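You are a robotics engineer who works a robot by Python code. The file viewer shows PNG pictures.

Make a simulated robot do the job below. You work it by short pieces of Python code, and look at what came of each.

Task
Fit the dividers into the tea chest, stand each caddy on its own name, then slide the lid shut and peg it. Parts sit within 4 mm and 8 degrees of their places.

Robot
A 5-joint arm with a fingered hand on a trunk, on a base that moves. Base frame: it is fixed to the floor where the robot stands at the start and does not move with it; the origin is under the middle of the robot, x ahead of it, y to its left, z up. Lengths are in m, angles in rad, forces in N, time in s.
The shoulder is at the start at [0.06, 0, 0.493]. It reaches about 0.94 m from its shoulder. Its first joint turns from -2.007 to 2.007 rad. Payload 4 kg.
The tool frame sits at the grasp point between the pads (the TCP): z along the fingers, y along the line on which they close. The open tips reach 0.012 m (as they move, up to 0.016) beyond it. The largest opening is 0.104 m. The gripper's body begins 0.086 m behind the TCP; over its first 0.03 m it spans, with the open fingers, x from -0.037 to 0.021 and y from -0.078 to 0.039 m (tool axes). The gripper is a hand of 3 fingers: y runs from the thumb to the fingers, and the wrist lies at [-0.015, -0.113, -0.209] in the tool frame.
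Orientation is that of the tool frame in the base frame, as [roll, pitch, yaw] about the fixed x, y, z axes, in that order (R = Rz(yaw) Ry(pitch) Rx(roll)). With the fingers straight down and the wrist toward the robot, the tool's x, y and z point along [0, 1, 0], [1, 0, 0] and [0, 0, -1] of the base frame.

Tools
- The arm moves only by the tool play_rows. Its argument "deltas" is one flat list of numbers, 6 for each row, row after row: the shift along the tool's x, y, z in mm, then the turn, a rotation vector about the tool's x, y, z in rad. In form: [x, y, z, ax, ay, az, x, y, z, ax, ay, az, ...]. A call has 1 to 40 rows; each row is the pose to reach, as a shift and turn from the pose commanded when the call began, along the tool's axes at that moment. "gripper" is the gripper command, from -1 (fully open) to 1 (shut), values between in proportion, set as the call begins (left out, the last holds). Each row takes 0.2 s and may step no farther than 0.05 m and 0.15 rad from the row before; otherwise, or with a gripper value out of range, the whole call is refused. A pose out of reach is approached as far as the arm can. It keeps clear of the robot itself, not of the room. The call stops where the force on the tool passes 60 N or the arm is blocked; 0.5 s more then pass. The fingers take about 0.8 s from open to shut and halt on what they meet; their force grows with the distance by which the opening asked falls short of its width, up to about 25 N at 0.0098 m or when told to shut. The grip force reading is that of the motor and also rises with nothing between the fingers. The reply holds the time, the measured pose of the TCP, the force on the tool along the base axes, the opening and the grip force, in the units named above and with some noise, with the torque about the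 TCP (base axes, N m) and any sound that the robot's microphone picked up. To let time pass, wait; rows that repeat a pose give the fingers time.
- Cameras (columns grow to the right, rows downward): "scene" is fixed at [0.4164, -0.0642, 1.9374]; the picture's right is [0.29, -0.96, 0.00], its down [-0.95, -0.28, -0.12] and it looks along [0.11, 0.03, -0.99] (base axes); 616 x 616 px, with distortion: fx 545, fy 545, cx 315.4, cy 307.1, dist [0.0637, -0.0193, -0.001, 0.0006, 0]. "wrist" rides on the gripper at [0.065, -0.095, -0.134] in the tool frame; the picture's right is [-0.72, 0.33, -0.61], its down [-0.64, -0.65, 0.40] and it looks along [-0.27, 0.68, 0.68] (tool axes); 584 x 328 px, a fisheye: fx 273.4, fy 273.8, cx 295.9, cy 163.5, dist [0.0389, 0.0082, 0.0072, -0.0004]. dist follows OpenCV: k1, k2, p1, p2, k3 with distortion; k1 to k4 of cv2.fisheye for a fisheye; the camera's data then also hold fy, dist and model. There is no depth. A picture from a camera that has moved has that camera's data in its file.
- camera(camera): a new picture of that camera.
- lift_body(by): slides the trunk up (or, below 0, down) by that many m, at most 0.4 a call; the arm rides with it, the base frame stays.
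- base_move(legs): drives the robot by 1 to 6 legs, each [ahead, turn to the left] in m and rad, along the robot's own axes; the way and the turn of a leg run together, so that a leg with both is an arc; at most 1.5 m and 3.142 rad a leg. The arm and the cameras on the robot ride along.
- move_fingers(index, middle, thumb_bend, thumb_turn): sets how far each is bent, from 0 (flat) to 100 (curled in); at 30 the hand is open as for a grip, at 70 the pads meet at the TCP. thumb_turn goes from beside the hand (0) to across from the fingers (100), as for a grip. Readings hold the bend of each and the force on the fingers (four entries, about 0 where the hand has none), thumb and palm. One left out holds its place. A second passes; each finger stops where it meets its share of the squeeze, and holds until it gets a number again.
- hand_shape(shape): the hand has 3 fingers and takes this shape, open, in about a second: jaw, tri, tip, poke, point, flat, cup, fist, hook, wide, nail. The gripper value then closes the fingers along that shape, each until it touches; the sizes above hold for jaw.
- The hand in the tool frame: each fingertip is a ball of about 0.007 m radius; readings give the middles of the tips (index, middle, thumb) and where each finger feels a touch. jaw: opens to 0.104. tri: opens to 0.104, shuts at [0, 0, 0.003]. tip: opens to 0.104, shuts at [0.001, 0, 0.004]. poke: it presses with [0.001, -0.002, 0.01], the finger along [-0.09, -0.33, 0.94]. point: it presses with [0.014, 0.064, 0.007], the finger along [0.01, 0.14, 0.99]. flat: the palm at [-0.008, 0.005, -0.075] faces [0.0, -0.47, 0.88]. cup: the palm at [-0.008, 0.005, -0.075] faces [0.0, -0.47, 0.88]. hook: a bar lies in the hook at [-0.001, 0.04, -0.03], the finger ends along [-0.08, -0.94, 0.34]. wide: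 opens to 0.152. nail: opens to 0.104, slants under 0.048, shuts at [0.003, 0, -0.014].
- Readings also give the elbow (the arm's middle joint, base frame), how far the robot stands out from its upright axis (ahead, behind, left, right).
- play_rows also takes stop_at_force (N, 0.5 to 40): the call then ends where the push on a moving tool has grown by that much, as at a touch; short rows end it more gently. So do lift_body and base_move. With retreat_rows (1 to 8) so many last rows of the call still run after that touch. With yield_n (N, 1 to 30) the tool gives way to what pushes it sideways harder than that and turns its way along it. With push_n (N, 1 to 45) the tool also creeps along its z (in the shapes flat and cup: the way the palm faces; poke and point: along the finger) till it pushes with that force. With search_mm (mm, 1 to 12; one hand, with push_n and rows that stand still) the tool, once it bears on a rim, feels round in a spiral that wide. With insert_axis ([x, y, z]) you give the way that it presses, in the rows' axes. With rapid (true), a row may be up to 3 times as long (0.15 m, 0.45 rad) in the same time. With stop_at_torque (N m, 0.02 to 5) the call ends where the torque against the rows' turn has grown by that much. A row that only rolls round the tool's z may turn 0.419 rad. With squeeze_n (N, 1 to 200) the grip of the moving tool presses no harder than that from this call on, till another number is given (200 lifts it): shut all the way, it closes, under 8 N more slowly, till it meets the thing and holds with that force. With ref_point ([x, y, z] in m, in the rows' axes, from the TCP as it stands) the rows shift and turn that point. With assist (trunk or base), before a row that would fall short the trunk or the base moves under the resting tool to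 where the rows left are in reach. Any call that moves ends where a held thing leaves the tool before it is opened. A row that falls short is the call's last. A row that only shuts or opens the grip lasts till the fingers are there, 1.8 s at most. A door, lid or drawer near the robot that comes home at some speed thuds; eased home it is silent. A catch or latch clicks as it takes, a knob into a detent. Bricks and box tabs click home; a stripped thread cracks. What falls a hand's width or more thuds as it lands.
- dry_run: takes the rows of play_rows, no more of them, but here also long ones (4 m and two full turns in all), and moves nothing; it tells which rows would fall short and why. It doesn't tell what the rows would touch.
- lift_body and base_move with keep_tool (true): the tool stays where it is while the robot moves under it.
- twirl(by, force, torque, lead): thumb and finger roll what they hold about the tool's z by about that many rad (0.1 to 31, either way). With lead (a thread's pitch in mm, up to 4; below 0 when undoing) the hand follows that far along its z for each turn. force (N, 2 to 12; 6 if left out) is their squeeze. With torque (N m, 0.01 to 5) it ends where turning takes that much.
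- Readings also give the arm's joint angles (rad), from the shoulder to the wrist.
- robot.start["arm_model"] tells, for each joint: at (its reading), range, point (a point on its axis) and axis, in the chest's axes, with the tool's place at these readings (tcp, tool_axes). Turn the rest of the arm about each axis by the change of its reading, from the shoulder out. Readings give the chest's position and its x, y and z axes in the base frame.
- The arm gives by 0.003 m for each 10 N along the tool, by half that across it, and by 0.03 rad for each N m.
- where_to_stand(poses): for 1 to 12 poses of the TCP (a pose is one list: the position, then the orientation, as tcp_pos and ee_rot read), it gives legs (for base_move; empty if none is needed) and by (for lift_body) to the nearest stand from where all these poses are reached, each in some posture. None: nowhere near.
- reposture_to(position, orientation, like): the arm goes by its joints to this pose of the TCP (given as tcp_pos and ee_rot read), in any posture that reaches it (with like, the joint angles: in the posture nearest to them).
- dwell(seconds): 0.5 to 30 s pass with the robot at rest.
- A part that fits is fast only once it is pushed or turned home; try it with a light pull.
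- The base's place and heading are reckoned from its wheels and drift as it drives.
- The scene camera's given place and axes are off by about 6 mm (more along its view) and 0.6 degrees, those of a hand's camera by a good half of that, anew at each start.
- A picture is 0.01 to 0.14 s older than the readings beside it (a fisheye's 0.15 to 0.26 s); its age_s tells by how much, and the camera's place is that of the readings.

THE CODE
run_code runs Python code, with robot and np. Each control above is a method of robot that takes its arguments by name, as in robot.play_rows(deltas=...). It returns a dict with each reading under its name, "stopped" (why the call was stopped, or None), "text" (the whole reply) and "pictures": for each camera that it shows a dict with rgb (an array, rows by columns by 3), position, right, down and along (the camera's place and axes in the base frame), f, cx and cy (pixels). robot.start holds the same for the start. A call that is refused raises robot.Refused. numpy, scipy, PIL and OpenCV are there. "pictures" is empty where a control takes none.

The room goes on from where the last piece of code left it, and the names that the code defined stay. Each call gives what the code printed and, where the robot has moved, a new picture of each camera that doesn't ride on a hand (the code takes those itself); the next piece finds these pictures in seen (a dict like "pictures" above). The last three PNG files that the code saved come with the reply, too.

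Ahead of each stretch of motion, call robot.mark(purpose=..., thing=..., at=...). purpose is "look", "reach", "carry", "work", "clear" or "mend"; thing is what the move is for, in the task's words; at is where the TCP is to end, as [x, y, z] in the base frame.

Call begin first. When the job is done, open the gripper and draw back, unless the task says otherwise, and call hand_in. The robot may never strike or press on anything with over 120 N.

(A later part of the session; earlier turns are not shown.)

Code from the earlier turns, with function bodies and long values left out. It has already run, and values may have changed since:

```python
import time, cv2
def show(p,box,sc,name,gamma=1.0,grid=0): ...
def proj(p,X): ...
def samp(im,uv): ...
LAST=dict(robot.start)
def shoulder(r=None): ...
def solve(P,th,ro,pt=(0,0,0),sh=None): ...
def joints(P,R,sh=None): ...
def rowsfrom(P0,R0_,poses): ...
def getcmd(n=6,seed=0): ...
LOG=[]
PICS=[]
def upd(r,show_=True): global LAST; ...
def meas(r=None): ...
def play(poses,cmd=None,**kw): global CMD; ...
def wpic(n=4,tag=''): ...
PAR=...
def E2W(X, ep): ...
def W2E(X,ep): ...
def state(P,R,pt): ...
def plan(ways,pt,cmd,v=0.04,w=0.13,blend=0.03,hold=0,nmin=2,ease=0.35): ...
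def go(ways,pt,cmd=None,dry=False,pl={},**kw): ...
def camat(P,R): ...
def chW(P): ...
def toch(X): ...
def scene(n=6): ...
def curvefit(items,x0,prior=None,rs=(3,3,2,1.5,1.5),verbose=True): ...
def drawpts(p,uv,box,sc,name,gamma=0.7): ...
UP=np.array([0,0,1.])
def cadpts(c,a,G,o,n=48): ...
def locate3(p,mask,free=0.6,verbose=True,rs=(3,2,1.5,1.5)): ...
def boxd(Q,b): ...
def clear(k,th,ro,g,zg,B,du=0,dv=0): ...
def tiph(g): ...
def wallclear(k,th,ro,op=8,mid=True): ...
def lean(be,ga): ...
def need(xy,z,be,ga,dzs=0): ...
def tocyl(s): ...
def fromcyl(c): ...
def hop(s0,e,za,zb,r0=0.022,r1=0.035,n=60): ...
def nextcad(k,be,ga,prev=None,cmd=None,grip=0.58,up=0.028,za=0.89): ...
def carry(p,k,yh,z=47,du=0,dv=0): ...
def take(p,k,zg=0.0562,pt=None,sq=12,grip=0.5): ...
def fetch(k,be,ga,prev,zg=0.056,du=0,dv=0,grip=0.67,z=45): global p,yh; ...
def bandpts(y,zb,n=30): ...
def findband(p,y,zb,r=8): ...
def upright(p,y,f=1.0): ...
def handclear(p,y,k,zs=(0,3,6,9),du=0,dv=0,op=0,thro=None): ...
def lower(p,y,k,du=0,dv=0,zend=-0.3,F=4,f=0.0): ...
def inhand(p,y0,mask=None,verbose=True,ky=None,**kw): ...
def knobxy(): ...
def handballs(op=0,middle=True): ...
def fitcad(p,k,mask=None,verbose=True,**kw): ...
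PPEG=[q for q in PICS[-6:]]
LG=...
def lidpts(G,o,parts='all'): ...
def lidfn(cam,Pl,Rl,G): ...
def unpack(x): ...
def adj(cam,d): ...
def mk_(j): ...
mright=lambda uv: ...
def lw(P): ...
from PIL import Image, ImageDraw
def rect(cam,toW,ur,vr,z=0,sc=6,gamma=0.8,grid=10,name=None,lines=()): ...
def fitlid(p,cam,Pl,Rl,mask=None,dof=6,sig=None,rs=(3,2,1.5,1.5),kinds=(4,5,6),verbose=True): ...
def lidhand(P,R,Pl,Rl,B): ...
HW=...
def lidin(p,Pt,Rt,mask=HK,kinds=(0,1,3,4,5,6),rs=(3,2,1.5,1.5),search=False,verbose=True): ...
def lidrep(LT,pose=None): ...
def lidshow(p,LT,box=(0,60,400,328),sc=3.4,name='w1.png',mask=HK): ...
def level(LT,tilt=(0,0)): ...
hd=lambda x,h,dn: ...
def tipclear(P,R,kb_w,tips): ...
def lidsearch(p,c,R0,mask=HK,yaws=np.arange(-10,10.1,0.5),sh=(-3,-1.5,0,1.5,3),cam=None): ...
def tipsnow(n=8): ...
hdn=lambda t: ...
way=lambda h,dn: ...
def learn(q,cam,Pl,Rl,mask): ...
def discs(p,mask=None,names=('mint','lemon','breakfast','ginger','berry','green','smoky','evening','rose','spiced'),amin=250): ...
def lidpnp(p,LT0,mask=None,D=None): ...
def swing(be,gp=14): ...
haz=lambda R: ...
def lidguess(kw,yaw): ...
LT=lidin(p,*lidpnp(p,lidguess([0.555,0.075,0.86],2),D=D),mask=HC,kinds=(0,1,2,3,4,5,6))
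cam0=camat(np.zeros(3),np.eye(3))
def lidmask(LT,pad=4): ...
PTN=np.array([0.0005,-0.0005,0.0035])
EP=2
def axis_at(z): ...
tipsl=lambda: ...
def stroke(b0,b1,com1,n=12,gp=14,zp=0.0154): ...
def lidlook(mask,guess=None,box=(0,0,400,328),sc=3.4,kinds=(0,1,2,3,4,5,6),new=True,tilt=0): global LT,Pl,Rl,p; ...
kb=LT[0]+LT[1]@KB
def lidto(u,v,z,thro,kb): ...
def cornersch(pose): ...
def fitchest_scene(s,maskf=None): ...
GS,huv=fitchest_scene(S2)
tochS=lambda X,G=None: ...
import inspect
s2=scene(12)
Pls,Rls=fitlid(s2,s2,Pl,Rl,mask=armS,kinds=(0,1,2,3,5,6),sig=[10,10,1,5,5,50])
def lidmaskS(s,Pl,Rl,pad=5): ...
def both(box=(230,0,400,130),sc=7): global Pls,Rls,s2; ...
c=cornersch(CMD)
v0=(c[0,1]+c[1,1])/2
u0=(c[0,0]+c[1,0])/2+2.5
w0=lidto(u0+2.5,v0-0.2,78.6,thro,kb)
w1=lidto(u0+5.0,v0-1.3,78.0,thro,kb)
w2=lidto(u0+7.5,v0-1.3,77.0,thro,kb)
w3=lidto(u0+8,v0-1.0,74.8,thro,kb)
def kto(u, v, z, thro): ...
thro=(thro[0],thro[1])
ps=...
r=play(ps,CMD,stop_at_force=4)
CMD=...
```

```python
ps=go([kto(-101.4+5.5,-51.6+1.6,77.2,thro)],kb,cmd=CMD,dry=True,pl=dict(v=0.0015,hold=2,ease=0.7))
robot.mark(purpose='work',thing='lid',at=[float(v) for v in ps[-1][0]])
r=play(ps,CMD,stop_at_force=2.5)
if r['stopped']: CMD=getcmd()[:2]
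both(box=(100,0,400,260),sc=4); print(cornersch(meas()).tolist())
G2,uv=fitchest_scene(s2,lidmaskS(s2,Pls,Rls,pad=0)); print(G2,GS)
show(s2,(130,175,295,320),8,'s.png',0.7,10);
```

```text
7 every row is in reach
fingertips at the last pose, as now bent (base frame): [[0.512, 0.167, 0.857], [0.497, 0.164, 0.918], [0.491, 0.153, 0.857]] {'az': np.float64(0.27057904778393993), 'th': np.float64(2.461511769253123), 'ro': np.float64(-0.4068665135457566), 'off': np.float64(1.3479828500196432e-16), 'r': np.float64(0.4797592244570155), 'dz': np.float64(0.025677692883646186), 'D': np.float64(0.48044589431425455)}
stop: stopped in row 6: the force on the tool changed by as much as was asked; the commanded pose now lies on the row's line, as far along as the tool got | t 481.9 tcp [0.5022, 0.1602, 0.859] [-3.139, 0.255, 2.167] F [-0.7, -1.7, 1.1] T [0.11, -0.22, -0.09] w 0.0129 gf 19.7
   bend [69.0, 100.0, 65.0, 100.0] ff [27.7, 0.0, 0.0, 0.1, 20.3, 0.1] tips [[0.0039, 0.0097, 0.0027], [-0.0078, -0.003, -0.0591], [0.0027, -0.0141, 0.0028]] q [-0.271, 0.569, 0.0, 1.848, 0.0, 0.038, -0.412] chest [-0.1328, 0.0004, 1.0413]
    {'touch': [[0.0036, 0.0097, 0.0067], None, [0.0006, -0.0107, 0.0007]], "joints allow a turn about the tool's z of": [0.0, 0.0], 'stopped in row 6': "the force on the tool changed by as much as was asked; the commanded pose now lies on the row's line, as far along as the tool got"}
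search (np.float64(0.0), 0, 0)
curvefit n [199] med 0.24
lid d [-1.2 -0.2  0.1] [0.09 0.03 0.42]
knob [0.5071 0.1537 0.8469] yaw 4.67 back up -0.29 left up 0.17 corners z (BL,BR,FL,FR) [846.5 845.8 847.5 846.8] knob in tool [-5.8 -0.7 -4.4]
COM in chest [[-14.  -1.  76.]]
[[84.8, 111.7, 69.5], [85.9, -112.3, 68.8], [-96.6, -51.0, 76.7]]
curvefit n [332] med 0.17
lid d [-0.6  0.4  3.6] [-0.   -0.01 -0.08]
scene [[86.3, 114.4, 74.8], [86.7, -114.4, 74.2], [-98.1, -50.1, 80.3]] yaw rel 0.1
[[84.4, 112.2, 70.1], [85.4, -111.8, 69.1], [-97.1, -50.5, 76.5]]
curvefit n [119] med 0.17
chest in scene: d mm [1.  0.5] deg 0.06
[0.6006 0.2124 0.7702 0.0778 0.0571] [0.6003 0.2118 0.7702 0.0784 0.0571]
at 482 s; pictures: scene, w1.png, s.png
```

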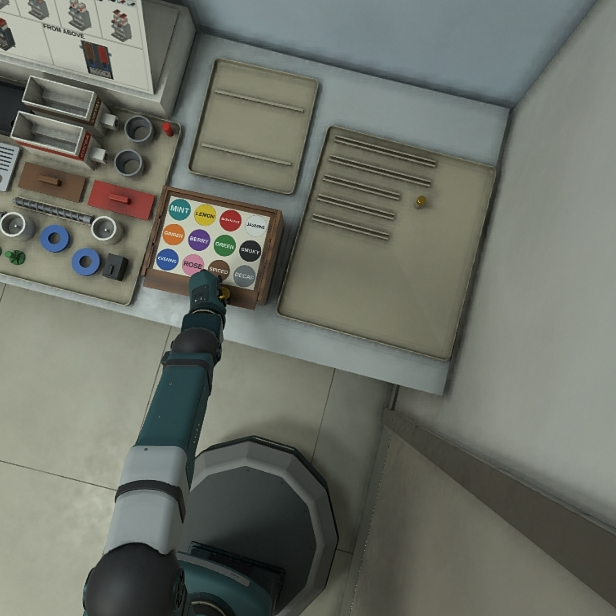

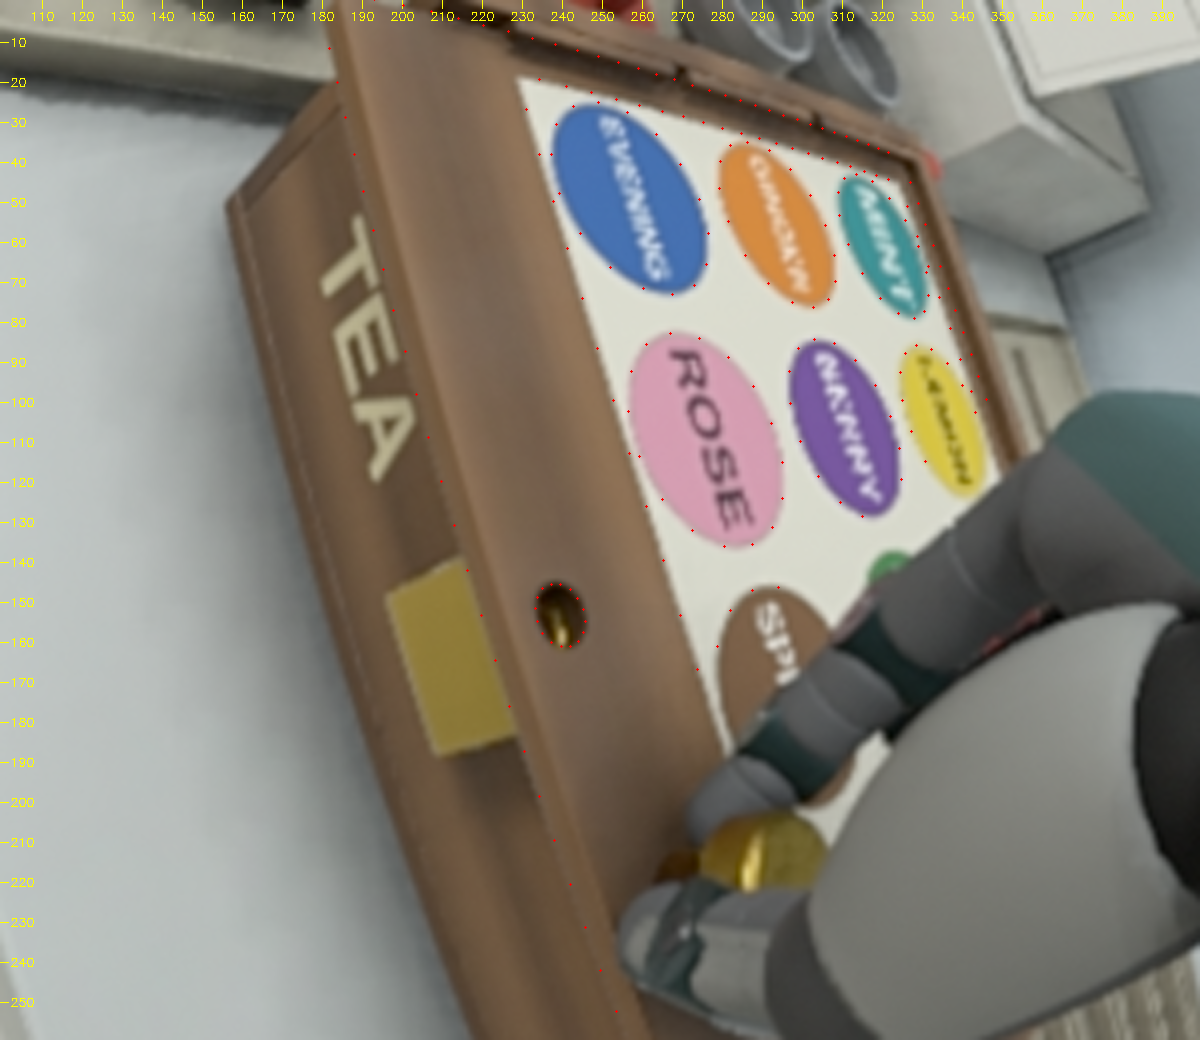

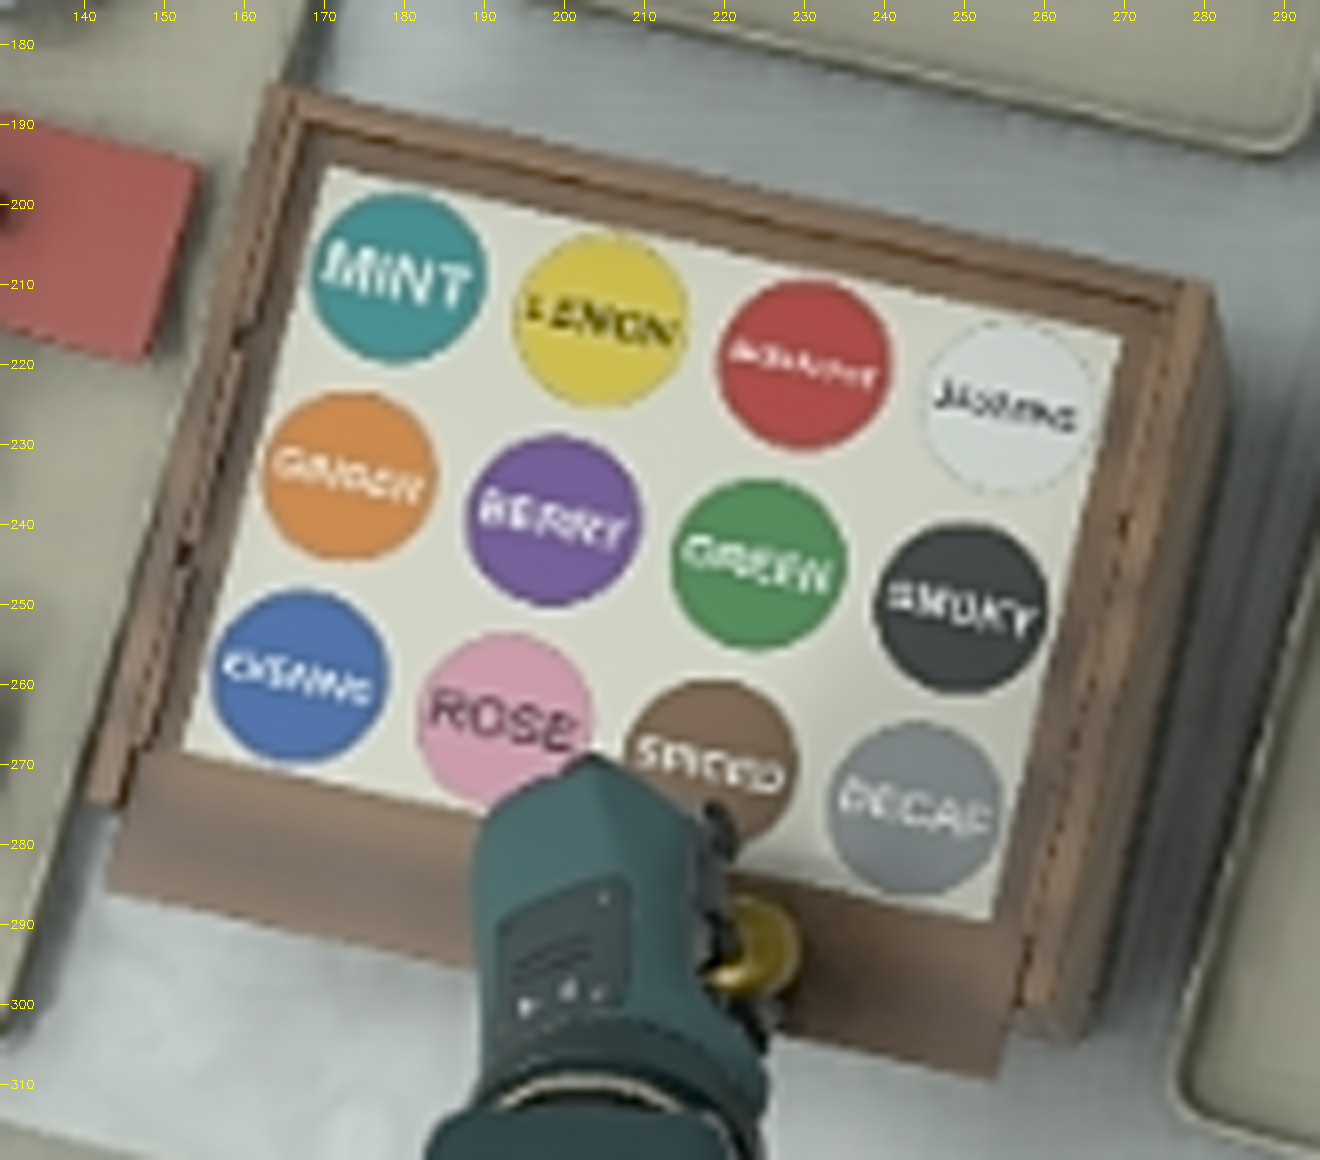

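```python
pSHUT=wpic(12); pSHUT['cmd']=CMD; LTSHUT=LT
H=np.array([(-114,14,-5),(-114,14,-30),(-114,-14,-30),(-114,-14,-5)],float)
uv=proj(cam0,LT[0]+H/1000@LT[1].T); print(uv)
a=np.linspace(0,2*np.pi,24)
uv2=proj(cam0,LT[0]+np.c_[-105+5.1*np.cos(a),5.1*np.sin(a),0*a]/1000@LT[1].T); uv3=proj(cam0,LT[0]+np.c_[-105+5.1*np.cos(a),5.1*np.sin(a),0*a-5.6]/1000@LT[1].T)
drawpts(pSHUT,np.r_[uv,uv2,uv3],(185,125,265,200),14,'w.png',0.55)
print(PPEG if not isinstance(PPEG,dict) else PPEG.keys())
pegtop=np.array([0.825,-0.1765,0.803])
L=[]
for i,q in enumerate(PICS):
    try:
        d=pegtop-q['position']; dist=np.linalg.norm(d); uvq=proj(q,pegtop[None])[0]
        if d@q['along']>0 and 5<uvq[0]<579 and 5<uvq[1]<323 and not HW(uvq[None])[0]: L.append((round(dist,3),i,q['tag'],np.round(uvq).tolist(),round(np.degrees(np.arcsin(-d[2]/dist)))))
    except Exception as e: pass
for l in sorted(L)[:25]: print(l)
```

```text
6794],
       [ 28.7765, 363.7318],
       [ 35.6828, 375.6313],
       [ 42.8578, 387.3435],
       [ 50.2777, 398.8364],
       [ 57.9169, 410.0808],
       [ 65.7481, 421.0506],
       [ 73.743 , 431.7231],
       [ 81.873 , 442.0794],
       [ 90.1095, 452.1041],
       [ 98.4243, 461.7855],
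       [274.8345, 583.6497],
       [268.9686, 580.2523],
       [262.9528, 576.683 ],
       [256.7853, 572.9324],
       [250.4646, 568.9903],
       [243.9897, 564.8464],
       [237.3602, 560.4898],
       [230.5764, 555.9094],
       [223.6393, 551.0937],
       [216.5511, 546.0309],
       [209.3145, 540.7092],
       [201.934 , 535.1166],
       [194.4148, 529.2412],
       [186.7639, 523.0712],
       [178.9897, 516.5954],
       [171.1024, 509.8031],
       [163.1139, 502.6842],
       [155.038 , 495.23  ],
       [146.8906, 487.433 ],
       [138.6896, 479.2875],
       [130.4547, 470.7896],
       [122.2078, 461.9379],
       [113.9725, 452.7337],
       [105.7742, 443.1814],
       [ 97.6396, 433.2883],
       [ 89.5965, 423.0657],
       [ 81.6733, 412.5283],
       [ 73.8987, 401.6945],
       [ 66.3012, 390.5865],
       [ 58.9084, 379.2301],
       [ 51.7465, 367.6545],
       [ 44.8398, 355.8916],
       [ 38.2102, 343.9758],
       [ 31.8769, 331.9435],
       [ 25.8558, 319.8322],
       [ 20.1593, 307.68  ],
       [186.2638, 237.6972],
       [209.7681, 277.0696],
       [191.5931, 234.9645],
       [195.329 , 241.465 ],
       [199.1223, 247.9595],
       [202.9688, 254.4398],
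       [206.8636, 260.8977],
       [210.802 , 267.325 ],
       [214.779 , 273.7139],
       [227.0786, 303.7281],
       [252.639 , 340.0815],
       [231.8025, 299.9886],
       [235.9875, 306.1989],
       [252.7313, 330.1537],
       [256.8922, 335.8984],
       [269.9169, 362.9109],
       [273.8361, 358.5098],
       [277.8537, 363.6974],
       [293.5117, 383.3307],
       [297.3115, 387.9622],
       [309.2427, 410.5484],
       [312.7665, 414.5616],
       [312.3991, 405.8771],
       [315.856 , 409.8801],
       [329.1628, 424.9604],
       [332.3588, 428.508 ],
       [115.943 , 273.3172],
       [143.1038, 320.3508],
       [122.8027, 269.8775],
       [127.0193, 277.6931],
       [144.9413, 308.6214],
       [149.6513, 316.2079],
       [163.9637, 351.6589],
       [169.1779, 358.963 ],
       [195.5779, 393.2742],
       [170.1876, 347.0916],
       [175.3132, 354.3039],
       [196.0383, 381.7465],
       [201.2306, 388.23  ],
       [217.254 , 418.6108],
       [222.413 , 424.3176],
       [247.433 , 450.4484],
       [222.4824, 413.3417],
       [227.538 , 419.0061],
       [247.2635, 440.0953],
       [252.0506, 444.9873],
       [266.8123, 469.1179],
       [271.2437, 473.2143],
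       [271.0344, 463.6008],
       [275.3756, 467.6913],
       [292.0448, 482.8705],
       [296.0369, 486.3876],
       [238.362 , 279.7603],
       [233.2055, 283.6452],
       [229.6277, 278.1023],
       [211.4105, 299.8218],
       [205.4152, 304.2037],
       [179.6605, 322.7051],
       [172.7772, 327.5639],
       [207.5528, 293.9049],
       [175.4172, 316.2838],
       [168.4542, 321.0387],
       [144.1613, 347.394 ],
       [136.4286, 352.6547],
       [103.8738, 374.3815],
       [ 95.3455, 379.9675],
       [139.5231, 340.4552],
       [131.7102, 345.6086],
       [ 98.841 , 366.9003],
       [ 90.2368, 372.3764],
       [297.918 , 315.8628],
       [294.2634, 320.034 ],
       [278.3758, 337.7813],
       [274.069 , 342.4877],
       [274.9274, 333.0535],
       [270.5441, 337.706 ],
       [255.8377, 361.9442],
       [250.8127, 367.1795],
       [229.1582, 389.1529],
       [223.3482, 394.8946],
       [251.9891, 356.9518],
       [218.9306, 389.5776],
       [199.0664, 418.2453],
       [192.4651, 424.4248],
       [164.4618, 449.9176],
       [157.0664, 456.4698],
       [194.2377, 412.7107],
       [151.5704, 450.5784],
       [331.4323, 362.1411],
       [328.4722, 366.7246],
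       [315.6218, 386.0735],
       [312.1425, 391.1672],
       [308.9879, 387.3235],
       [297.4259, 412.0886],
       [293.371 , 417.6868],
       [275.8867, 441.0829],
       [271.1895, 447.1774],
       [267.2299, 443.1773],
       [251.5077, 471.9307],
       [246.139 , 478.4799],
       [223.2564, 505.532 ],
       [217.1809, 512.4986],
       [247.1633, 467.8765],
       [212.182 , 508.3518]]), 'true': (array([0.649 , 0.2957, 0.8749]), array([[-0.5182,  0.8468,  0.1204],
       [ 0.8553,  0.5138,  0.0676],
       [-0.0046,  0.138 , -0.9904]])), 'd': array([ 0.6652, -0.4113,  0.2564, -4.5985, -1.3592, -0.6512, -0.0765,  0.0575,  0.4626]), 'cam': {'position': array([0.5254, 0.2916, 0.9944]), 'right': array([ 0.5773, -0.4852,  0.6567]), 'down': array([-0.1697, -0.858 , -0.4848]), 'along': array([ 0.7987,  0.1685, -0.5777]), 'f': 273.4, 'cx': 295.9, 'cy': 163.5, 'fy': 273.8, 'dist': array([ 0.0389,  0.0082,  0.0072, -0.0004]), 'model': 'fisheye', 'age_s': 0.22, 'rgb': array([[[  0.375,   0.5  ,   0.75 ],
        [  0.125,   0.25 ,   0.375],
        [  0.25 ,   0.5  ,   0.5  ],
        ...,
        [136.25 , 146.375, 151.25 ],
        [ 79.125,  87.25 ,  91.   ],
        [ 15.125,  21.5  ,  23.375]],

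       [[  0.125,   0.5  ,   0.5  ],
        [  0.25 ,   0.375,   0.75 ],
        [  0.375,   0.625,   0.875],
        ...,
        [143.875, 154.625, 159.625],
        [127.5  , 136.75 , 141.   ],
        [ 52.   ,  59.375,  62.75 ]],

       [[  0.25 ,   0.5  ,   0.25 ],
        [  0.375,   0.25 ,   0.25 ],
        [  0.25 ,   0.125,   0.25 ],
        ...,
        [145.   , 156.125, 161.25 ],
        [137.375, 147.25 , 152.25 ],
        [ 79.875,  88.125,  92.875]],

       ...,

       [[  0.125,   0.25 ,   0.25 ],
        [  0.125,   0.   ,   0.   ],
        [  0.5  ,   0.125,   0.375],
        ...,
        [  9.125,  12.875,  11.75 ],
        [  8.375,  11.25 ,  10.625],
        [  1.875,   4.375,   4.   ]],

       [[  0.   ,   0.125,   0.625],
        [  0.5  ,   0.375,   0.5  ],
        [  0.125,   0.125,   0.125],
        ...,
        [  9.5  ,  12.875,  12.125],
        [  7.125,   9.625,   9.   ],
        [  0.125,   1.25 ,   1.125]],

       [[  0.125,   0.25 ,   0.375],
        [  0.25 ,   0.25 ,   0.25 ],
        [  0.125,   0.125,   0.125],
        ...,
        [  8.125,  11.125,  10.375],
        [  1.875,   3.5  ,   2.75 ],
        [  0.   ,   0.25 ,   0.   ]]], shape=(328, 584, 3), dtype=float32), 'tag': 'in1', 'tcp': (array([0.5203, 0.0285, 0.93  ]), array([[-0.0302,  0.9744,  0.2227],
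       [ 0.9995,  0.0301,  0.0038],
       [-0.003 ,  0.2227, -0.9749]])), 'tips': array([[ 0.0067,  0.0159,  0.0041],
       [-0.011 ,  0.0154,  0.0044],
       [-0.0004, -0.0162,  0.0033]]), 'bend': [64.0, 64.0, 64.0, 100.0]}, 'q': array([[ 0.6692, -4.4623, 44.6737],
       [-1.3657, -4.7725, 89.026 ]])}]
(np.float64(0.175), 101, '', [148.0, 84.0], 59)
(np.float64(0.176), 97, '', [192.0, 304.0], 82)
(np.float64(0.186), 106, '', [213.0, 170.0], 55)
(np.float64(0.198), 100, '', [133.0, 97.0], 63)
(np.float64(0.202), 96, '', [189.0, 303.0], 83)
(np.float64(0.203), 61, '', [381.0, 11.0], 46)
(np.float64(0.211), 104, '', [195.0, 189.0], 60)
(np.float64(0.211), 105, '', [195.0, 189.0], 60)
(np.float64(0.214), 69, '', [424.0, 59.0], 43)
(np.float64(0.228), 60, '', [356.0, 30.0], 53)
(np.float64(0.229), 122, '', [205.0, 95.0], 38)
(np.float64(0.24), 68, '', [396.0, 70.0], 50)
(np.float64(0.248), 121, '', [191.0, 115.0], 43)
(np.float64(0.25), 14, 'adj', [372.0, 88.0], 55)
(np.float64(0.261), 62, '', [335.0, 47.0], 58)
(np.float64(0.265), 53, '', [303.0, 9.0], 57)
(np.float64(0.272), 70, '', [371.0, 80.0], 55)
(np.float64(0.283), 110, '', [203.0, 9.0], 29)
(np.float64(0.297), 109, '', [187.0, 28.0], 34)
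(np.float64(0.3), 77, '', [261.0, 41.0], 31)
(np.float64(0.313), 76, '', [248.0, 60.0], 35)
(np.float64(0.376), 93, '', [332.0, 35.0], 26)
(np.float64(0.383), 80, '', [226.0, 16.0], 28)
(np.float64(0.387), 92, '', [317.0, 47.0], 30)
(np.float64(0.467), 142, '', [398.0, 45.0], 31)
at 482 s; pictures: w.png
```

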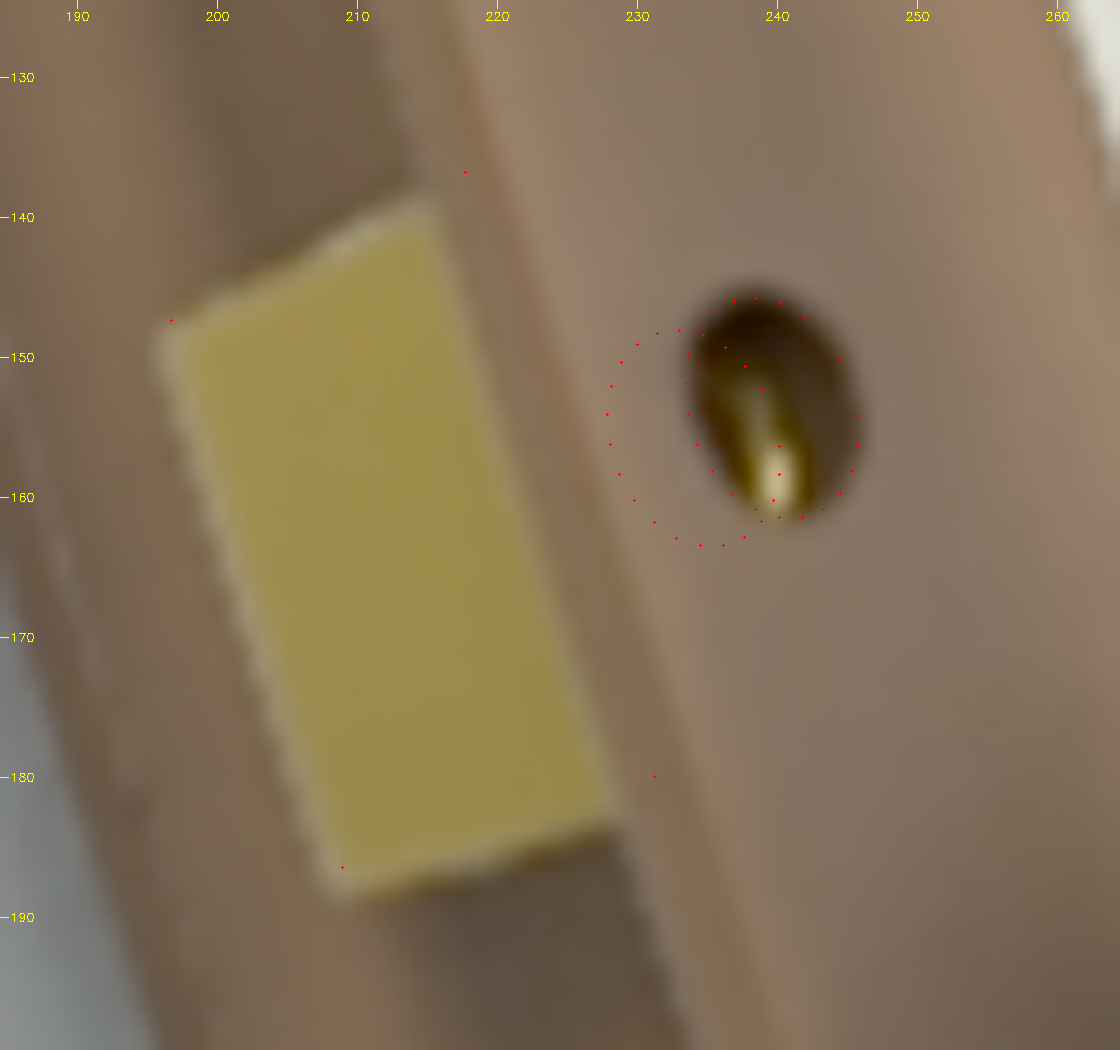

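```python
tiles=[]
for i in [101,97,106,104,122,121,110,109,77,76,93,92]:
    q=PICS[i]; uvq=proj(q,(pegtop-[0,0,0.012])[None])[0]; d=np.linalg.norm(pegtop-q['position']); h=int(round(0.032*273/d))
    M=np.float32([[180/h,0,180-uvq[0]*180/h],[0,180/h,180-uvq[1]*180/h]])
    t=cv2.warpAffine(np.clip(q['rgb'],0,255).astype(np.float32),M,(360,360),flags=cv2.INTER_CUBIC); t=np.ascontiguousarray((255*(np.clip(t,0,255)/255)**0.7).astype(np.uint8)); cv2.putText(t,str(i),(5,20),0,0.7,(255,255,0),2); tiles.append(t)
Image.fromarray(np.vstack([np.hstack(tiles[k:k+4]) for k in (0,4,8)])).save('t.png')
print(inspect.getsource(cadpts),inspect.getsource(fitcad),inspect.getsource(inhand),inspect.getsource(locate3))
```

```text
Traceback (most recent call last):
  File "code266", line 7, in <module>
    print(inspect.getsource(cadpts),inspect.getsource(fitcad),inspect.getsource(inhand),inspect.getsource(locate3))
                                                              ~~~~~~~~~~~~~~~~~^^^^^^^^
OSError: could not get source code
at 482 s; pictures: t.png
```

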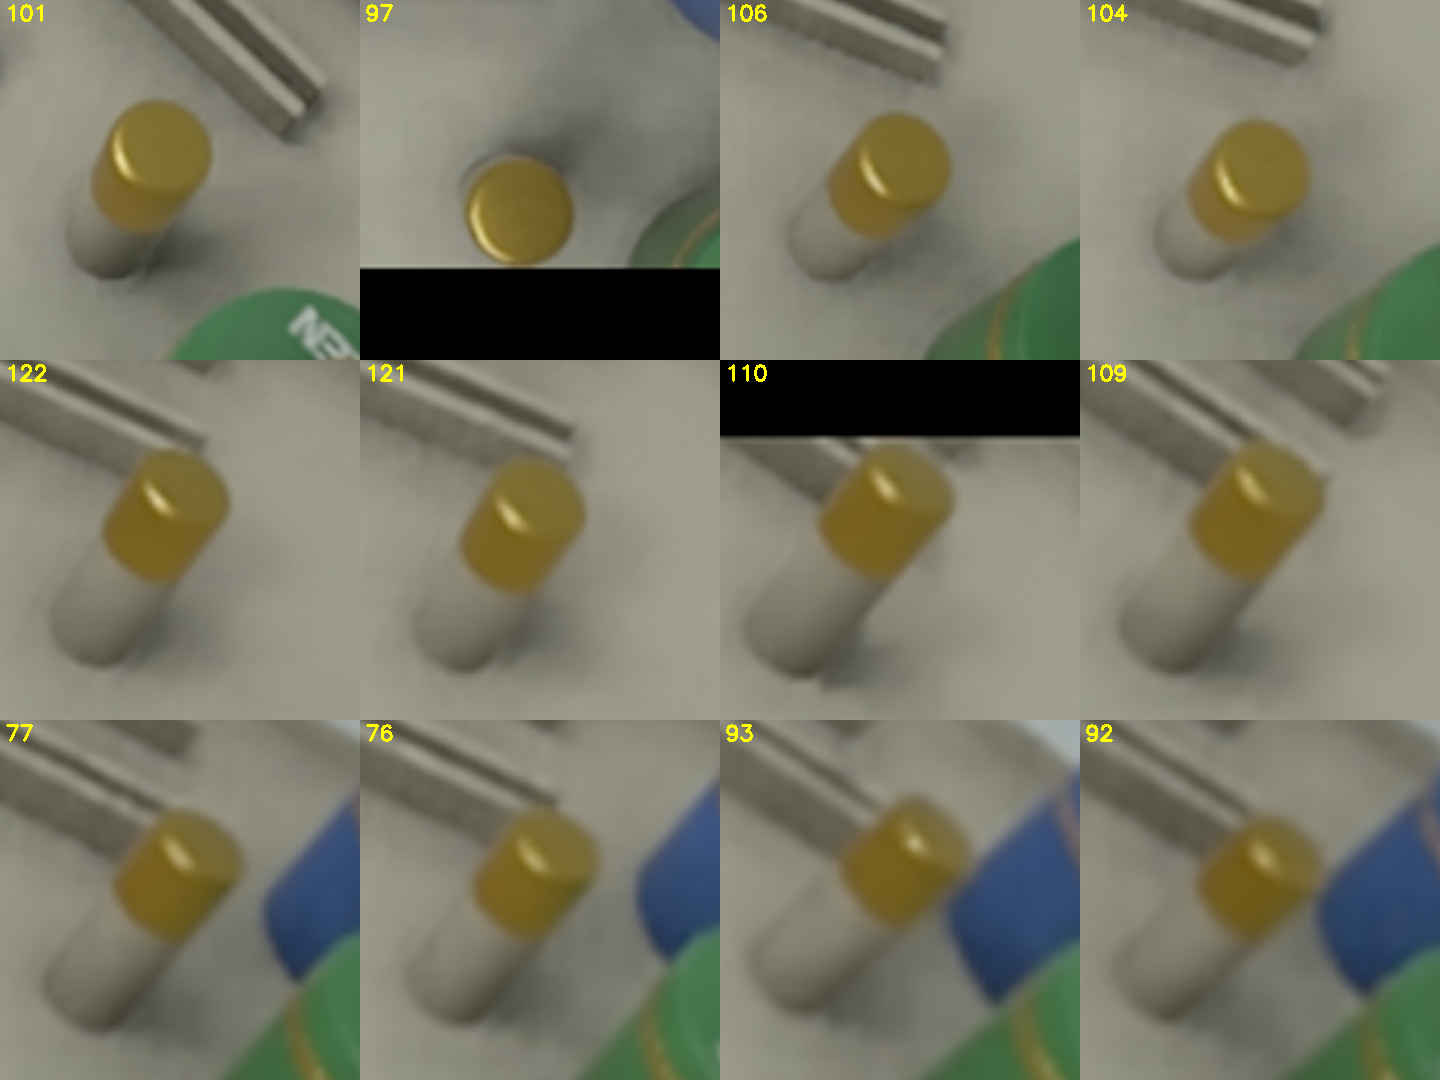

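```python
def cylpts(c,a,r,z0,z1,o,bev=0.0004,n=14,parts=(0,1,2)):
    "outline of a cylinder (axis a through c, from z0 to z1) seen from o"
    a=a/np.linalg.norm(a); d=o-c; e1=d-(d@a)*a; D=np.linalg.norm(e1); e1/=D; e2=np.cross(a,e1); pb=np.arccos(min(r/D,1)); X=[];T=[]
    def circ(r,z,ph): X.append(c+z*a+r*(np.cos(ph)[:,None]*e1+np.sin(ph)[:,None]*e2)); T.append(-np.sin(ph)[:,None]*e1+np.cos(ph)[:,None]*e2)
    if 0 in parts: circ(r-bev,z1-bev,np.linspace(pb+0.15,2*np.pi-pb-0.15,n))
    if 1 in parts: circ(r-bev,z0+bev,np.linspace(-pb,pb,n)*0.9)
    if 2 in parts:
        for sg in (1,-1):
            z=np.linspace(z0,z1,7)[1:-1]; X.append(c+z[:,None]*a+r*(np.cos(sg*pb)*e1+np.sin(sg*pb)*e2)); T.append(np.tile(a,(5,1)))
    return np.concatenate(X),np.concatenate(T)
idx=[101,106,104,122,121,110,109,77,76]
def mk(j,i):
    q=PICS[i]; cam=camat(*q['cmd']) if 'cmd' in q else q
    def fn(x):
        c=np.array([x[4+2*j]/1000,x[5+2*j]/1000,0.765]); X1,T1=cylpts(c,UP,x[0]/1000,x[1]/1000,x[2]/1000,cam['position']); X2,T2=cylpts(c,UP,x[3]/1000,0,x[1]/1000,cam['position'],bev=0,parts=(1,))
        return cam,np.r_[X1,X2],np.r_[T1,T2],np.ones(len(X1)+len(X2),bool)
    return q['rgb'],None,fn
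items=[mk(j,i) for j,i in enumerate(idx)]
x0=np.r_[9,22,38,9,np.tile([825,-176.5],len(idx))]
# coarse search per picture
for j,(im,_,fn) in enumerate(items):
    def score(a,b):
        x=x0.copy(); x[4+2*j]+=a; x[5+2*j]+=b; cam,X,T,ok=fn(x); uv=proj(cam,X); t=proj(cam,X+0.0003*T)-uv; t/=np.linalg.norm(t,axis=1,keepdims=True); nr=np.c_[-t[:,1],t[:,0]]
        return np.minimum(np.linalg.norm(samp(im,uv+nr)-samp(im,uv-nr),axis=1),30).sum()
    a,b=max(((a,b) for a in range(-7,8) for b in range(-7,8)),key=lambda ab:score(*ab)); x0[4+2*j]+=a; x0[5+2*j]+=b
x=curvefit(items,x0,rs=(2,1.5,1.5)); print(np.round(x[:4],2)); print(np.round(x[4:].reshape(-1,2),1))
tiles=[]
for j,i in enumerate(idx[:8]):
    cam,X,T,_=items[j][2](x); uv=proj(cam,X); c=np.round(uv.mean(0)).astype(int); y0=max(c[1]-36,0); tiles.append(drawpts(PICS[i],uv,(c[0]-36,y0,c[0]+36,y0+72),5,None))
Image.fromarray(np.vstack([np.hstack(tiles[k:k+4]) for k in (0,4)])).save('t.png')
print({k:v for k,v in PAR.items() if k.startswith('E')})
```

```text
curvefit n [52, 52, 52, 52, 49, 44, 51, 52, 49] med 0.15
[ 8.73 25.1  41.44  8.58]
[[ 821.6 -176.9]
 [ 822.2 -177.1]
 [ 822.7 -176.8]
 [ 821.5 -176. ]
 [ 820.  -175.8]
 [ 817.6 -174.9]
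 [ 817.7 -176.1]
 [ 821.1 -176.6]
 [ 821.4 -176.8]]
{'E1': array([ 0.0001,  0.0011, -0.0002]), 'E2': array([ 0.0025, -0.002 ,  0.    ])}
at 482 s; pictures: t.png
```

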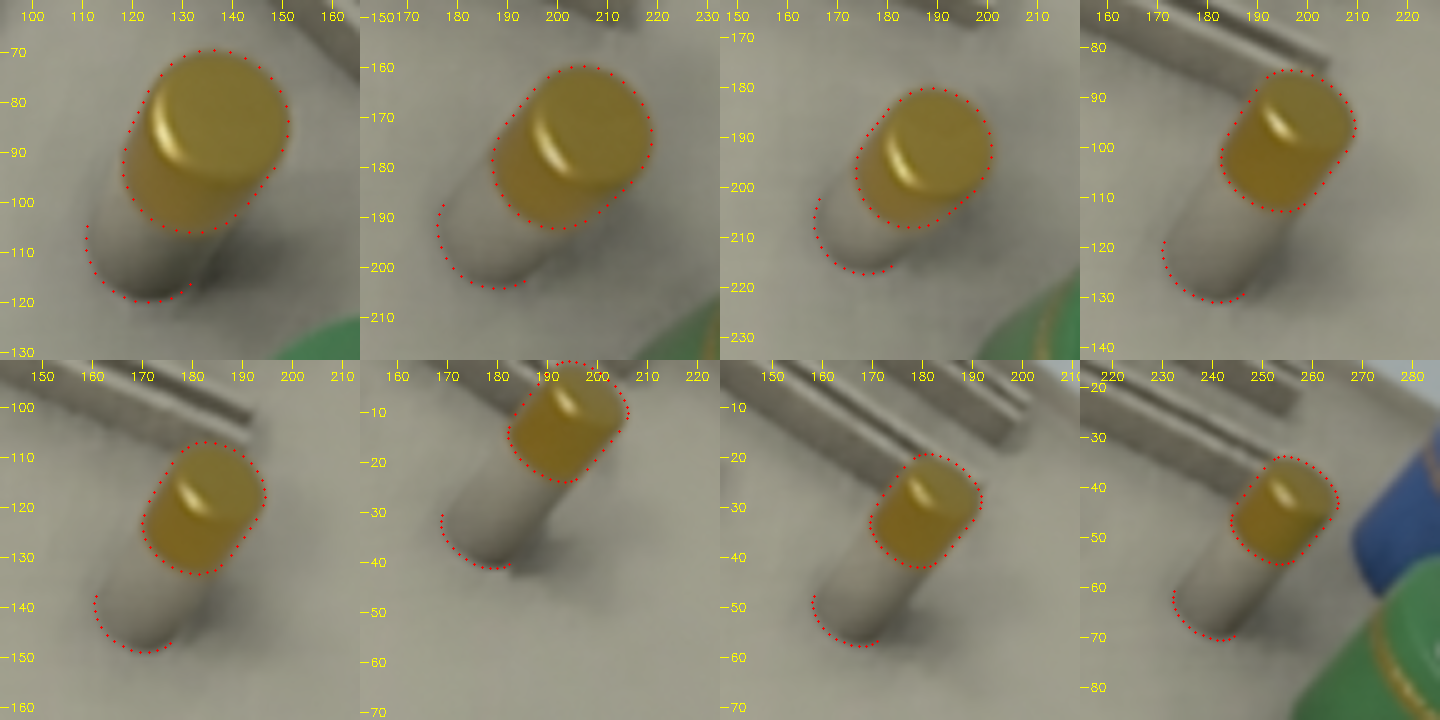

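```python
import types
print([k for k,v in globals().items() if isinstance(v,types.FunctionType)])
last=None
for i,l in enumerate(LOG):
    if l.get('shape')!=last and l.get('shape') is not None: print(i,l.get('clock'),l.get('shape')); last=l.get('shape')
for l in LOG:
    if 330<l.get('clock',0)<365: print(l['clock'],l.get('tcp_pos'),l.get('ee_rot'),l.get('grip_width'),l.get('finger_force'),l.get('fingertips'))
print(PTN)
```

```text
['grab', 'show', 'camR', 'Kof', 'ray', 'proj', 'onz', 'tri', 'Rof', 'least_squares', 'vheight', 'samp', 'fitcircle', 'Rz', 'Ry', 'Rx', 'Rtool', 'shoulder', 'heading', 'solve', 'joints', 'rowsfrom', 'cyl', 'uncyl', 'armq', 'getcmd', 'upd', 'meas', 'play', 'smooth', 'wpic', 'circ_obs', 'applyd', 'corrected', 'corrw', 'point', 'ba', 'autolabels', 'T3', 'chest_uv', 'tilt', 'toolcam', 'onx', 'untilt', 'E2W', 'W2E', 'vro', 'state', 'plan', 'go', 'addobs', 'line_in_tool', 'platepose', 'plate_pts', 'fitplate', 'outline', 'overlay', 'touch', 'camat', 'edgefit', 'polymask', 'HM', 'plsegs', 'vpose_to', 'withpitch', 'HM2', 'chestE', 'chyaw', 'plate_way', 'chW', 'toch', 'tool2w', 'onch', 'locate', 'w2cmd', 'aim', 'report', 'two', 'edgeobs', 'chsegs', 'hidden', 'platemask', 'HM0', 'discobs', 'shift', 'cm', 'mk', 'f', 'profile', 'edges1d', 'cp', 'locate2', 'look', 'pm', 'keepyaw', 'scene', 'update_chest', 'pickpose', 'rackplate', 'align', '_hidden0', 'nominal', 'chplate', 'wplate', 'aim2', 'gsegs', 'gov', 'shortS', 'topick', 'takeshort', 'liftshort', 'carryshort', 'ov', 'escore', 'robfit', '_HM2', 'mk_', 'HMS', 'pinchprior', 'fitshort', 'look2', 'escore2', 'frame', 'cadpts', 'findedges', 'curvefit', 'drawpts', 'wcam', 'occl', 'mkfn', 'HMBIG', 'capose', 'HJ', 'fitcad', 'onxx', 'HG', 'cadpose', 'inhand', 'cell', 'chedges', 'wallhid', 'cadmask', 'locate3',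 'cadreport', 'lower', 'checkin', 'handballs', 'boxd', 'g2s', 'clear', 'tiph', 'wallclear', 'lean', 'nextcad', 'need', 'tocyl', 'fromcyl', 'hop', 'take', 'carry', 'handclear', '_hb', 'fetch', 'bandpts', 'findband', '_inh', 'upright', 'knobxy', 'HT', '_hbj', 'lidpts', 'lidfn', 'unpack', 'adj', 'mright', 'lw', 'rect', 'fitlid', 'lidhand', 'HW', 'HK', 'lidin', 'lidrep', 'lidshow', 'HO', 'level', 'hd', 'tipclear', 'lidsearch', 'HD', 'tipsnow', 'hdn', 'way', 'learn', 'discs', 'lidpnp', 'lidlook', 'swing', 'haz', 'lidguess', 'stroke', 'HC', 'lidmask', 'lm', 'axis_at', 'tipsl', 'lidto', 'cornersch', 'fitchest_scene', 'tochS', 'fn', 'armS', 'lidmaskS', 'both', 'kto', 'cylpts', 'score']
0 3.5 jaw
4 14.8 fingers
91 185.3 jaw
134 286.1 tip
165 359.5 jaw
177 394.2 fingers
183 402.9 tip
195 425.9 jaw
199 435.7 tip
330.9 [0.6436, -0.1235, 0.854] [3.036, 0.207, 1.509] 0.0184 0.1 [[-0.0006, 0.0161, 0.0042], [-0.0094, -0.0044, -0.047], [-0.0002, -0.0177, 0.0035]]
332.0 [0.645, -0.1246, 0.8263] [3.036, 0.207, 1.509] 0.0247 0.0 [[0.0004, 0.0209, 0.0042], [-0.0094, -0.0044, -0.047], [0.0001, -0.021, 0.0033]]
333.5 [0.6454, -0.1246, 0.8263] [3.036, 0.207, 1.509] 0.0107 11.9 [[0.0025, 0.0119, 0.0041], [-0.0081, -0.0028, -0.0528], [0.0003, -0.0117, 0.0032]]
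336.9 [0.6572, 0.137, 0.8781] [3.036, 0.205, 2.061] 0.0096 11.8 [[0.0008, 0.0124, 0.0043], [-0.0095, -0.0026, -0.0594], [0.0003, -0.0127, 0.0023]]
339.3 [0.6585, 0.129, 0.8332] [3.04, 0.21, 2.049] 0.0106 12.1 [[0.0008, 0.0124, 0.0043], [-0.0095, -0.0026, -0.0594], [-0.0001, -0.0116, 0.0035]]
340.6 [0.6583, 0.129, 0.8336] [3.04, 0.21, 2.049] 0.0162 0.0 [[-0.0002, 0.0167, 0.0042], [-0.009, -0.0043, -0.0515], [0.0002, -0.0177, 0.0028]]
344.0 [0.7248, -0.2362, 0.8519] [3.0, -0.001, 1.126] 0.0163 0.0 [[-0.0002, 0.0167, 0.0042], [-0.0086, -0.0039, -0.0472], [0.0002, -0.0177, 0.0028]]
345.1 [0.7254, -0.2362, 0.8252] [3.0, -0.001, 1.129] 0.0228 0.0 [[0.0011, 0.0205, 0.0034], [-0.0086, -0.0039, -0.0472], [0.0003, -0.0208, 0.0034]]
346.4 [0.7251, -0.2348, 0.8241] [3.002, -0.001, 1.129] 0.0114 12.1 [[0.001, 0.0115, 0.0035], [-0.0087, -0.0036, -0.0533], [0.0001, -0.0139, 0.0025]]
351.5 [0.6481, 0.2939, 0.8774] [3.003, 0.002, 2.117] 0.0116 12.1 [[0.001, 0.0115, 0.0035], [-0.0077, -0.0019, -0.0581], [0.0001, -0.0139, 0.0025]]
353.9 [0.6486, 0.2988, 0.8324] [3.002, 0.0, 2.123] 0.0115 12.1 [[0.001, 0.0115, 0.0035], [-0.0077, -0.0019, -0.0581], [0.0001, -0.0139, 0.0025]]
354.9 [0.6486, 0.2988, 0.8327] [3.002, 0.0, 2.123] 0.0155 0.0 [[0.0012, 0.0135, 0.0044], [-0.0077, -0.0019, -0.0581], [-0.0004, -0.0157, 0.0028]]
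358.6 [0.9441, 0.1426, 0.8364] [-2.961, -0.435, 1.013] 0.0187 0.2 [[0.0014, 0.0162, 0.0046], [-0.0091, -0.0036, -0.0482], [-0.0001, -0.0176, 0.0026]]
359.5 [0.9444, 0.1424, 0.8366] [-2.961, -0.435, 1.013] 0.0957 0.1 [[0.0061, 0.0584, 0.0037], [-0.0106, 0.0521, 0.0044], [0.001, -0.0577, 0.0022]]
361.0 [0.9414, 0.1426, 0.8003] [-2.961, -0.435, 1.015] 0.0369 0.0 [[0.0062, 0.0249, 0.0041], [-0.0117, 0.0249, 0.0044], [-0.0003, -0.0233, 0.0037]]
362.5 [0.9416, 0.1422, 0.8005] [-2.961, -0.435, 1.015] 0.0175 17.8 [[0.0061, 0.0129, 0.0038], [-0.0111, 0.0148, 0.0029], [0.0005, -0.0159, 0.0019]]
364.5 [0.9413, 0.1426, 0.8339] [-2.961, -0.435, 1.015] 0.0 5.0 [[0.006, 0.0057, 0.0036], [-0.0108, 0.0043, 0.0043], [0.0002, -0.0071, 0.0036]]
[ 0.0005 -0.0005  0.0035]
at 482 s; pictures: none, as the robot has not moved
```

```python
PEG=np.array([0.8228,-0.1768]); ZPT=0.8055; RP=0.00885; HP=0.0162
th0,ro0,_=lean(0,0); DRV=0.15; UPH=0.034
CMD=getcmd()[:2]; s0=state(*CMD,PTN)
gw=np.r_[PEG,ZPT-0.006]; e=np.r_[W2E(gw,EP)+[-DRV,0,UPH],th0,ro0]
W=hop(s0,e,0.897,0.885,r0=0.012,r1=0.03)
poses=plan(W,PTN,CMD,v=0.045,blend=0.0005); print(len(poses),robot.dry_run(deltas=rowsfrom(*CMD,poses))['text'])
for q in poses: print(np.round(toch(E2W(q[0]+q[1]@PTN,EP))[0]),end=' ')
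sh2=shoulder()+[DRV,0,0]
for X in (gw,chW([(-105,0,86)])[0]):
    P,R,_=solve(X,th0,ro0,PTN,sh=sh2); print(joints(P,R,sh2))
print(LAST['robot x, y, heading'],LAST['stands out'])
```

```text
15 every row is in reach
fingertips at the last pose, as now bent (base frame): [[0.681, -0.174, 0.835], [0.665, -0.182, 0.896], [0.657, -0.17, 0.835]]
[-98. -47. 100.] [-97. -49. 121.] [-82. -68. 126.] [-64. -92. 125.] [ -46. -121.  124.] [ -27. -154.  122.] [ -10. -190.  121.] [   5. -228.  120.] [  18. -266.  119.] [  28. -303.  117.] [  35. -338.  116.] [  40. -368.  112.] [  43. -389.   98.] [  43. -393.   78.] [  43. -393.   63.] {'az': np.float64(-0.2537196404144945), 'th': np.float64(2.4958114575441064), 'ro': np.float64(-4.4332863453382334e-17), 'off': np.float64(3.334670511523563e-17), 'r': np.float64(0.653214295204677), 'dz': np.float64(-0.029105999999999854), 'D': np.float64(0.653862427958468)}
{'az': np.float64(0.4197386013166645), 'th': np.float64(2.4958114575441064), 'ro': np.float64(-4.4332863453382315e-17), 'off': np.float64(3.682441360415919e-17), 'r': np.float64(0.35134299408132663), 'dz': np.float64(0.027601041495330936), 'D': np.float64(0.3524254772028522)}
[-0.132, 0.0024, 0.003] [0.669, 0.286, 0.326, 0.326]
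at 482 s; pictures: scene
```

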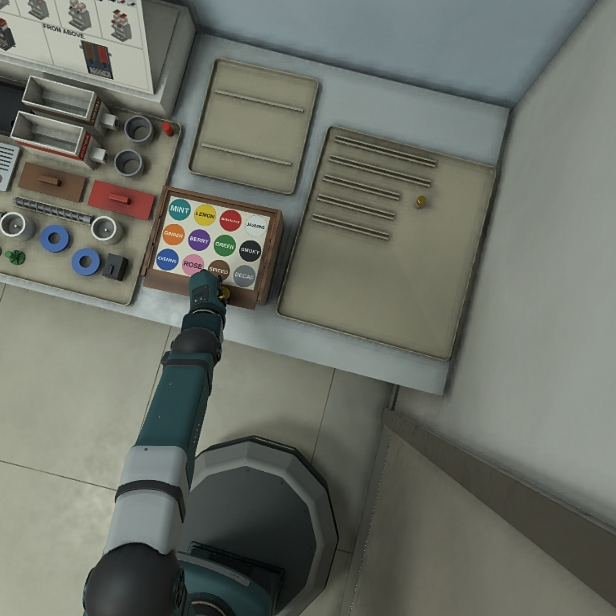

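```python
DRV=0.17
e=np.r_[W2E(gw,EP)+[-DRV,-DRV*0.003,UPH],th0,ro0]
W=hop(s0,e,0.899,0.885,r0=0.012,r1=0.03)
robot.mark(purpose='clear',thing='lid',at=[float(v) for v in CMD[0]+[0,0,0.04]])
r=play([CMD],CMD,gripper=0.3)
robot.mark(purpose='reach',thing='peg',at=[float(v) for v in solve(W2E(gw,EP),th0,ro0,PTN,sh=shoulder()+[DRV,0,0])[0]])
r=go(W,PTN,cmd=CMD,pl=dict(v=0.04,blend=0.0005,hold=0))
if r is not None and not r['stopped']:
    r=upd(robot.base_move(legs=[[DRV,0]])); print(r.get('robot x, y, heading'))
CMD=getcmd()[:2]; print(CMD[0],joints(*CMD))
pg=wpic(8); pg['cmd']=CMD; show(pg,(0,0,584,328),2,'w.png',0.8,50)
s3=scene(12); show(s3,(130,175,295,320),8,'s.png',0.7,10);
```

```text
stop: None | t 484.1 tcp [0.5027, 0.1598, 0.8591] [-3.137, 0.257, 2.168] F [-0.1, -0.2, 0.9] T [0.03, 0.03, 0.0] w 0.0358 gf 0.0
   bend [56.0, 93.0, 56.0, 100.0] ff [0.3, 0.0, 0.0, 0.0, 0.0, 0.0] tips [[-0.0004, 0.026, 0.0044], [-0.0083, -0.0038, -0.0466], [-0.0004, -0.0258, 0.0024]] q [-0.269, 0.569, 0.0, 1.847, 0.0, 0.042, -0.414] chest [-0.1326, 0.0006, 1.0413]
    {'mean force': [-0.41, -0.03, 0.42], 'touch': [[0.0038, 0.0272, 0.0117], None, None], "joints allow a turn about the tool's z of": [0.0, 0.0]}
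stop: None | t 487.9 tcp [0.6499, -0.1751, 0.8394] [-3.14, 0.001, 1.312] F [0.3, -0.7, 0.6] T [0.02, 0.02, 0.01] w 0.0357 gf 0.0
   bend [55.0, 93.0, 56.0, 100.0] ff [0.1, 0.0, 0.0, 0.0, 0.0, 0.0] tips [[-0.0004, 0.026, 0.0044], [-0.0083, -0.0038, -0.0466], [-0.0004, -0.0258, 0.0024]] q [0.262, 1.0, 0.0, 1.096, 0.0, 0.401, -0.002] chest [-0.1327, 0.0006, 1.0413]
    {"joints allow a turn about the tool's z of": [0.0, 0.0]}
stop: None | t 489.6 tcp [0.8221, -0.1764, 0.8386] [-3.138, 0.003, 1.309] F [-0.2, -0.1, 0.1] T [-0.02, -0.05, -0.01] w 0.0357 gf 0.1
   bend [55.0, 93.0, 56.0, 100.0] ff [0.0, 0.0, 0.1, 0.1, 0.0, 0.0] tips [[-0.0004, 0.026, 0.0044], [-0.0083, -0.0038, -0.0466], [-0.0004, -0.0258, 0.0024]] q [0.26, 0.998, 0.0, 1.1, 0.0, 0.4, -0.002] chest [0.0393, 0.0017, 1.0414]
[0.0394, 0.0008, -0.007]
[ 0.8205 -0.1769  0.8381] {'az': np.float64(-0.2626046288063812), 'th': np.float64(2.498323945453199), 'ro': np.float64(-0.0014320057854863902), 'off': np.float64(-0.0004944036723230947), 'r': np.float64(0.6297939491274447), 'dz': np.float64(0.006245510756306416), 'D': np.float64(0.6298249159585142)}
at 490 s; pictures: scene, w.png, s.png
```

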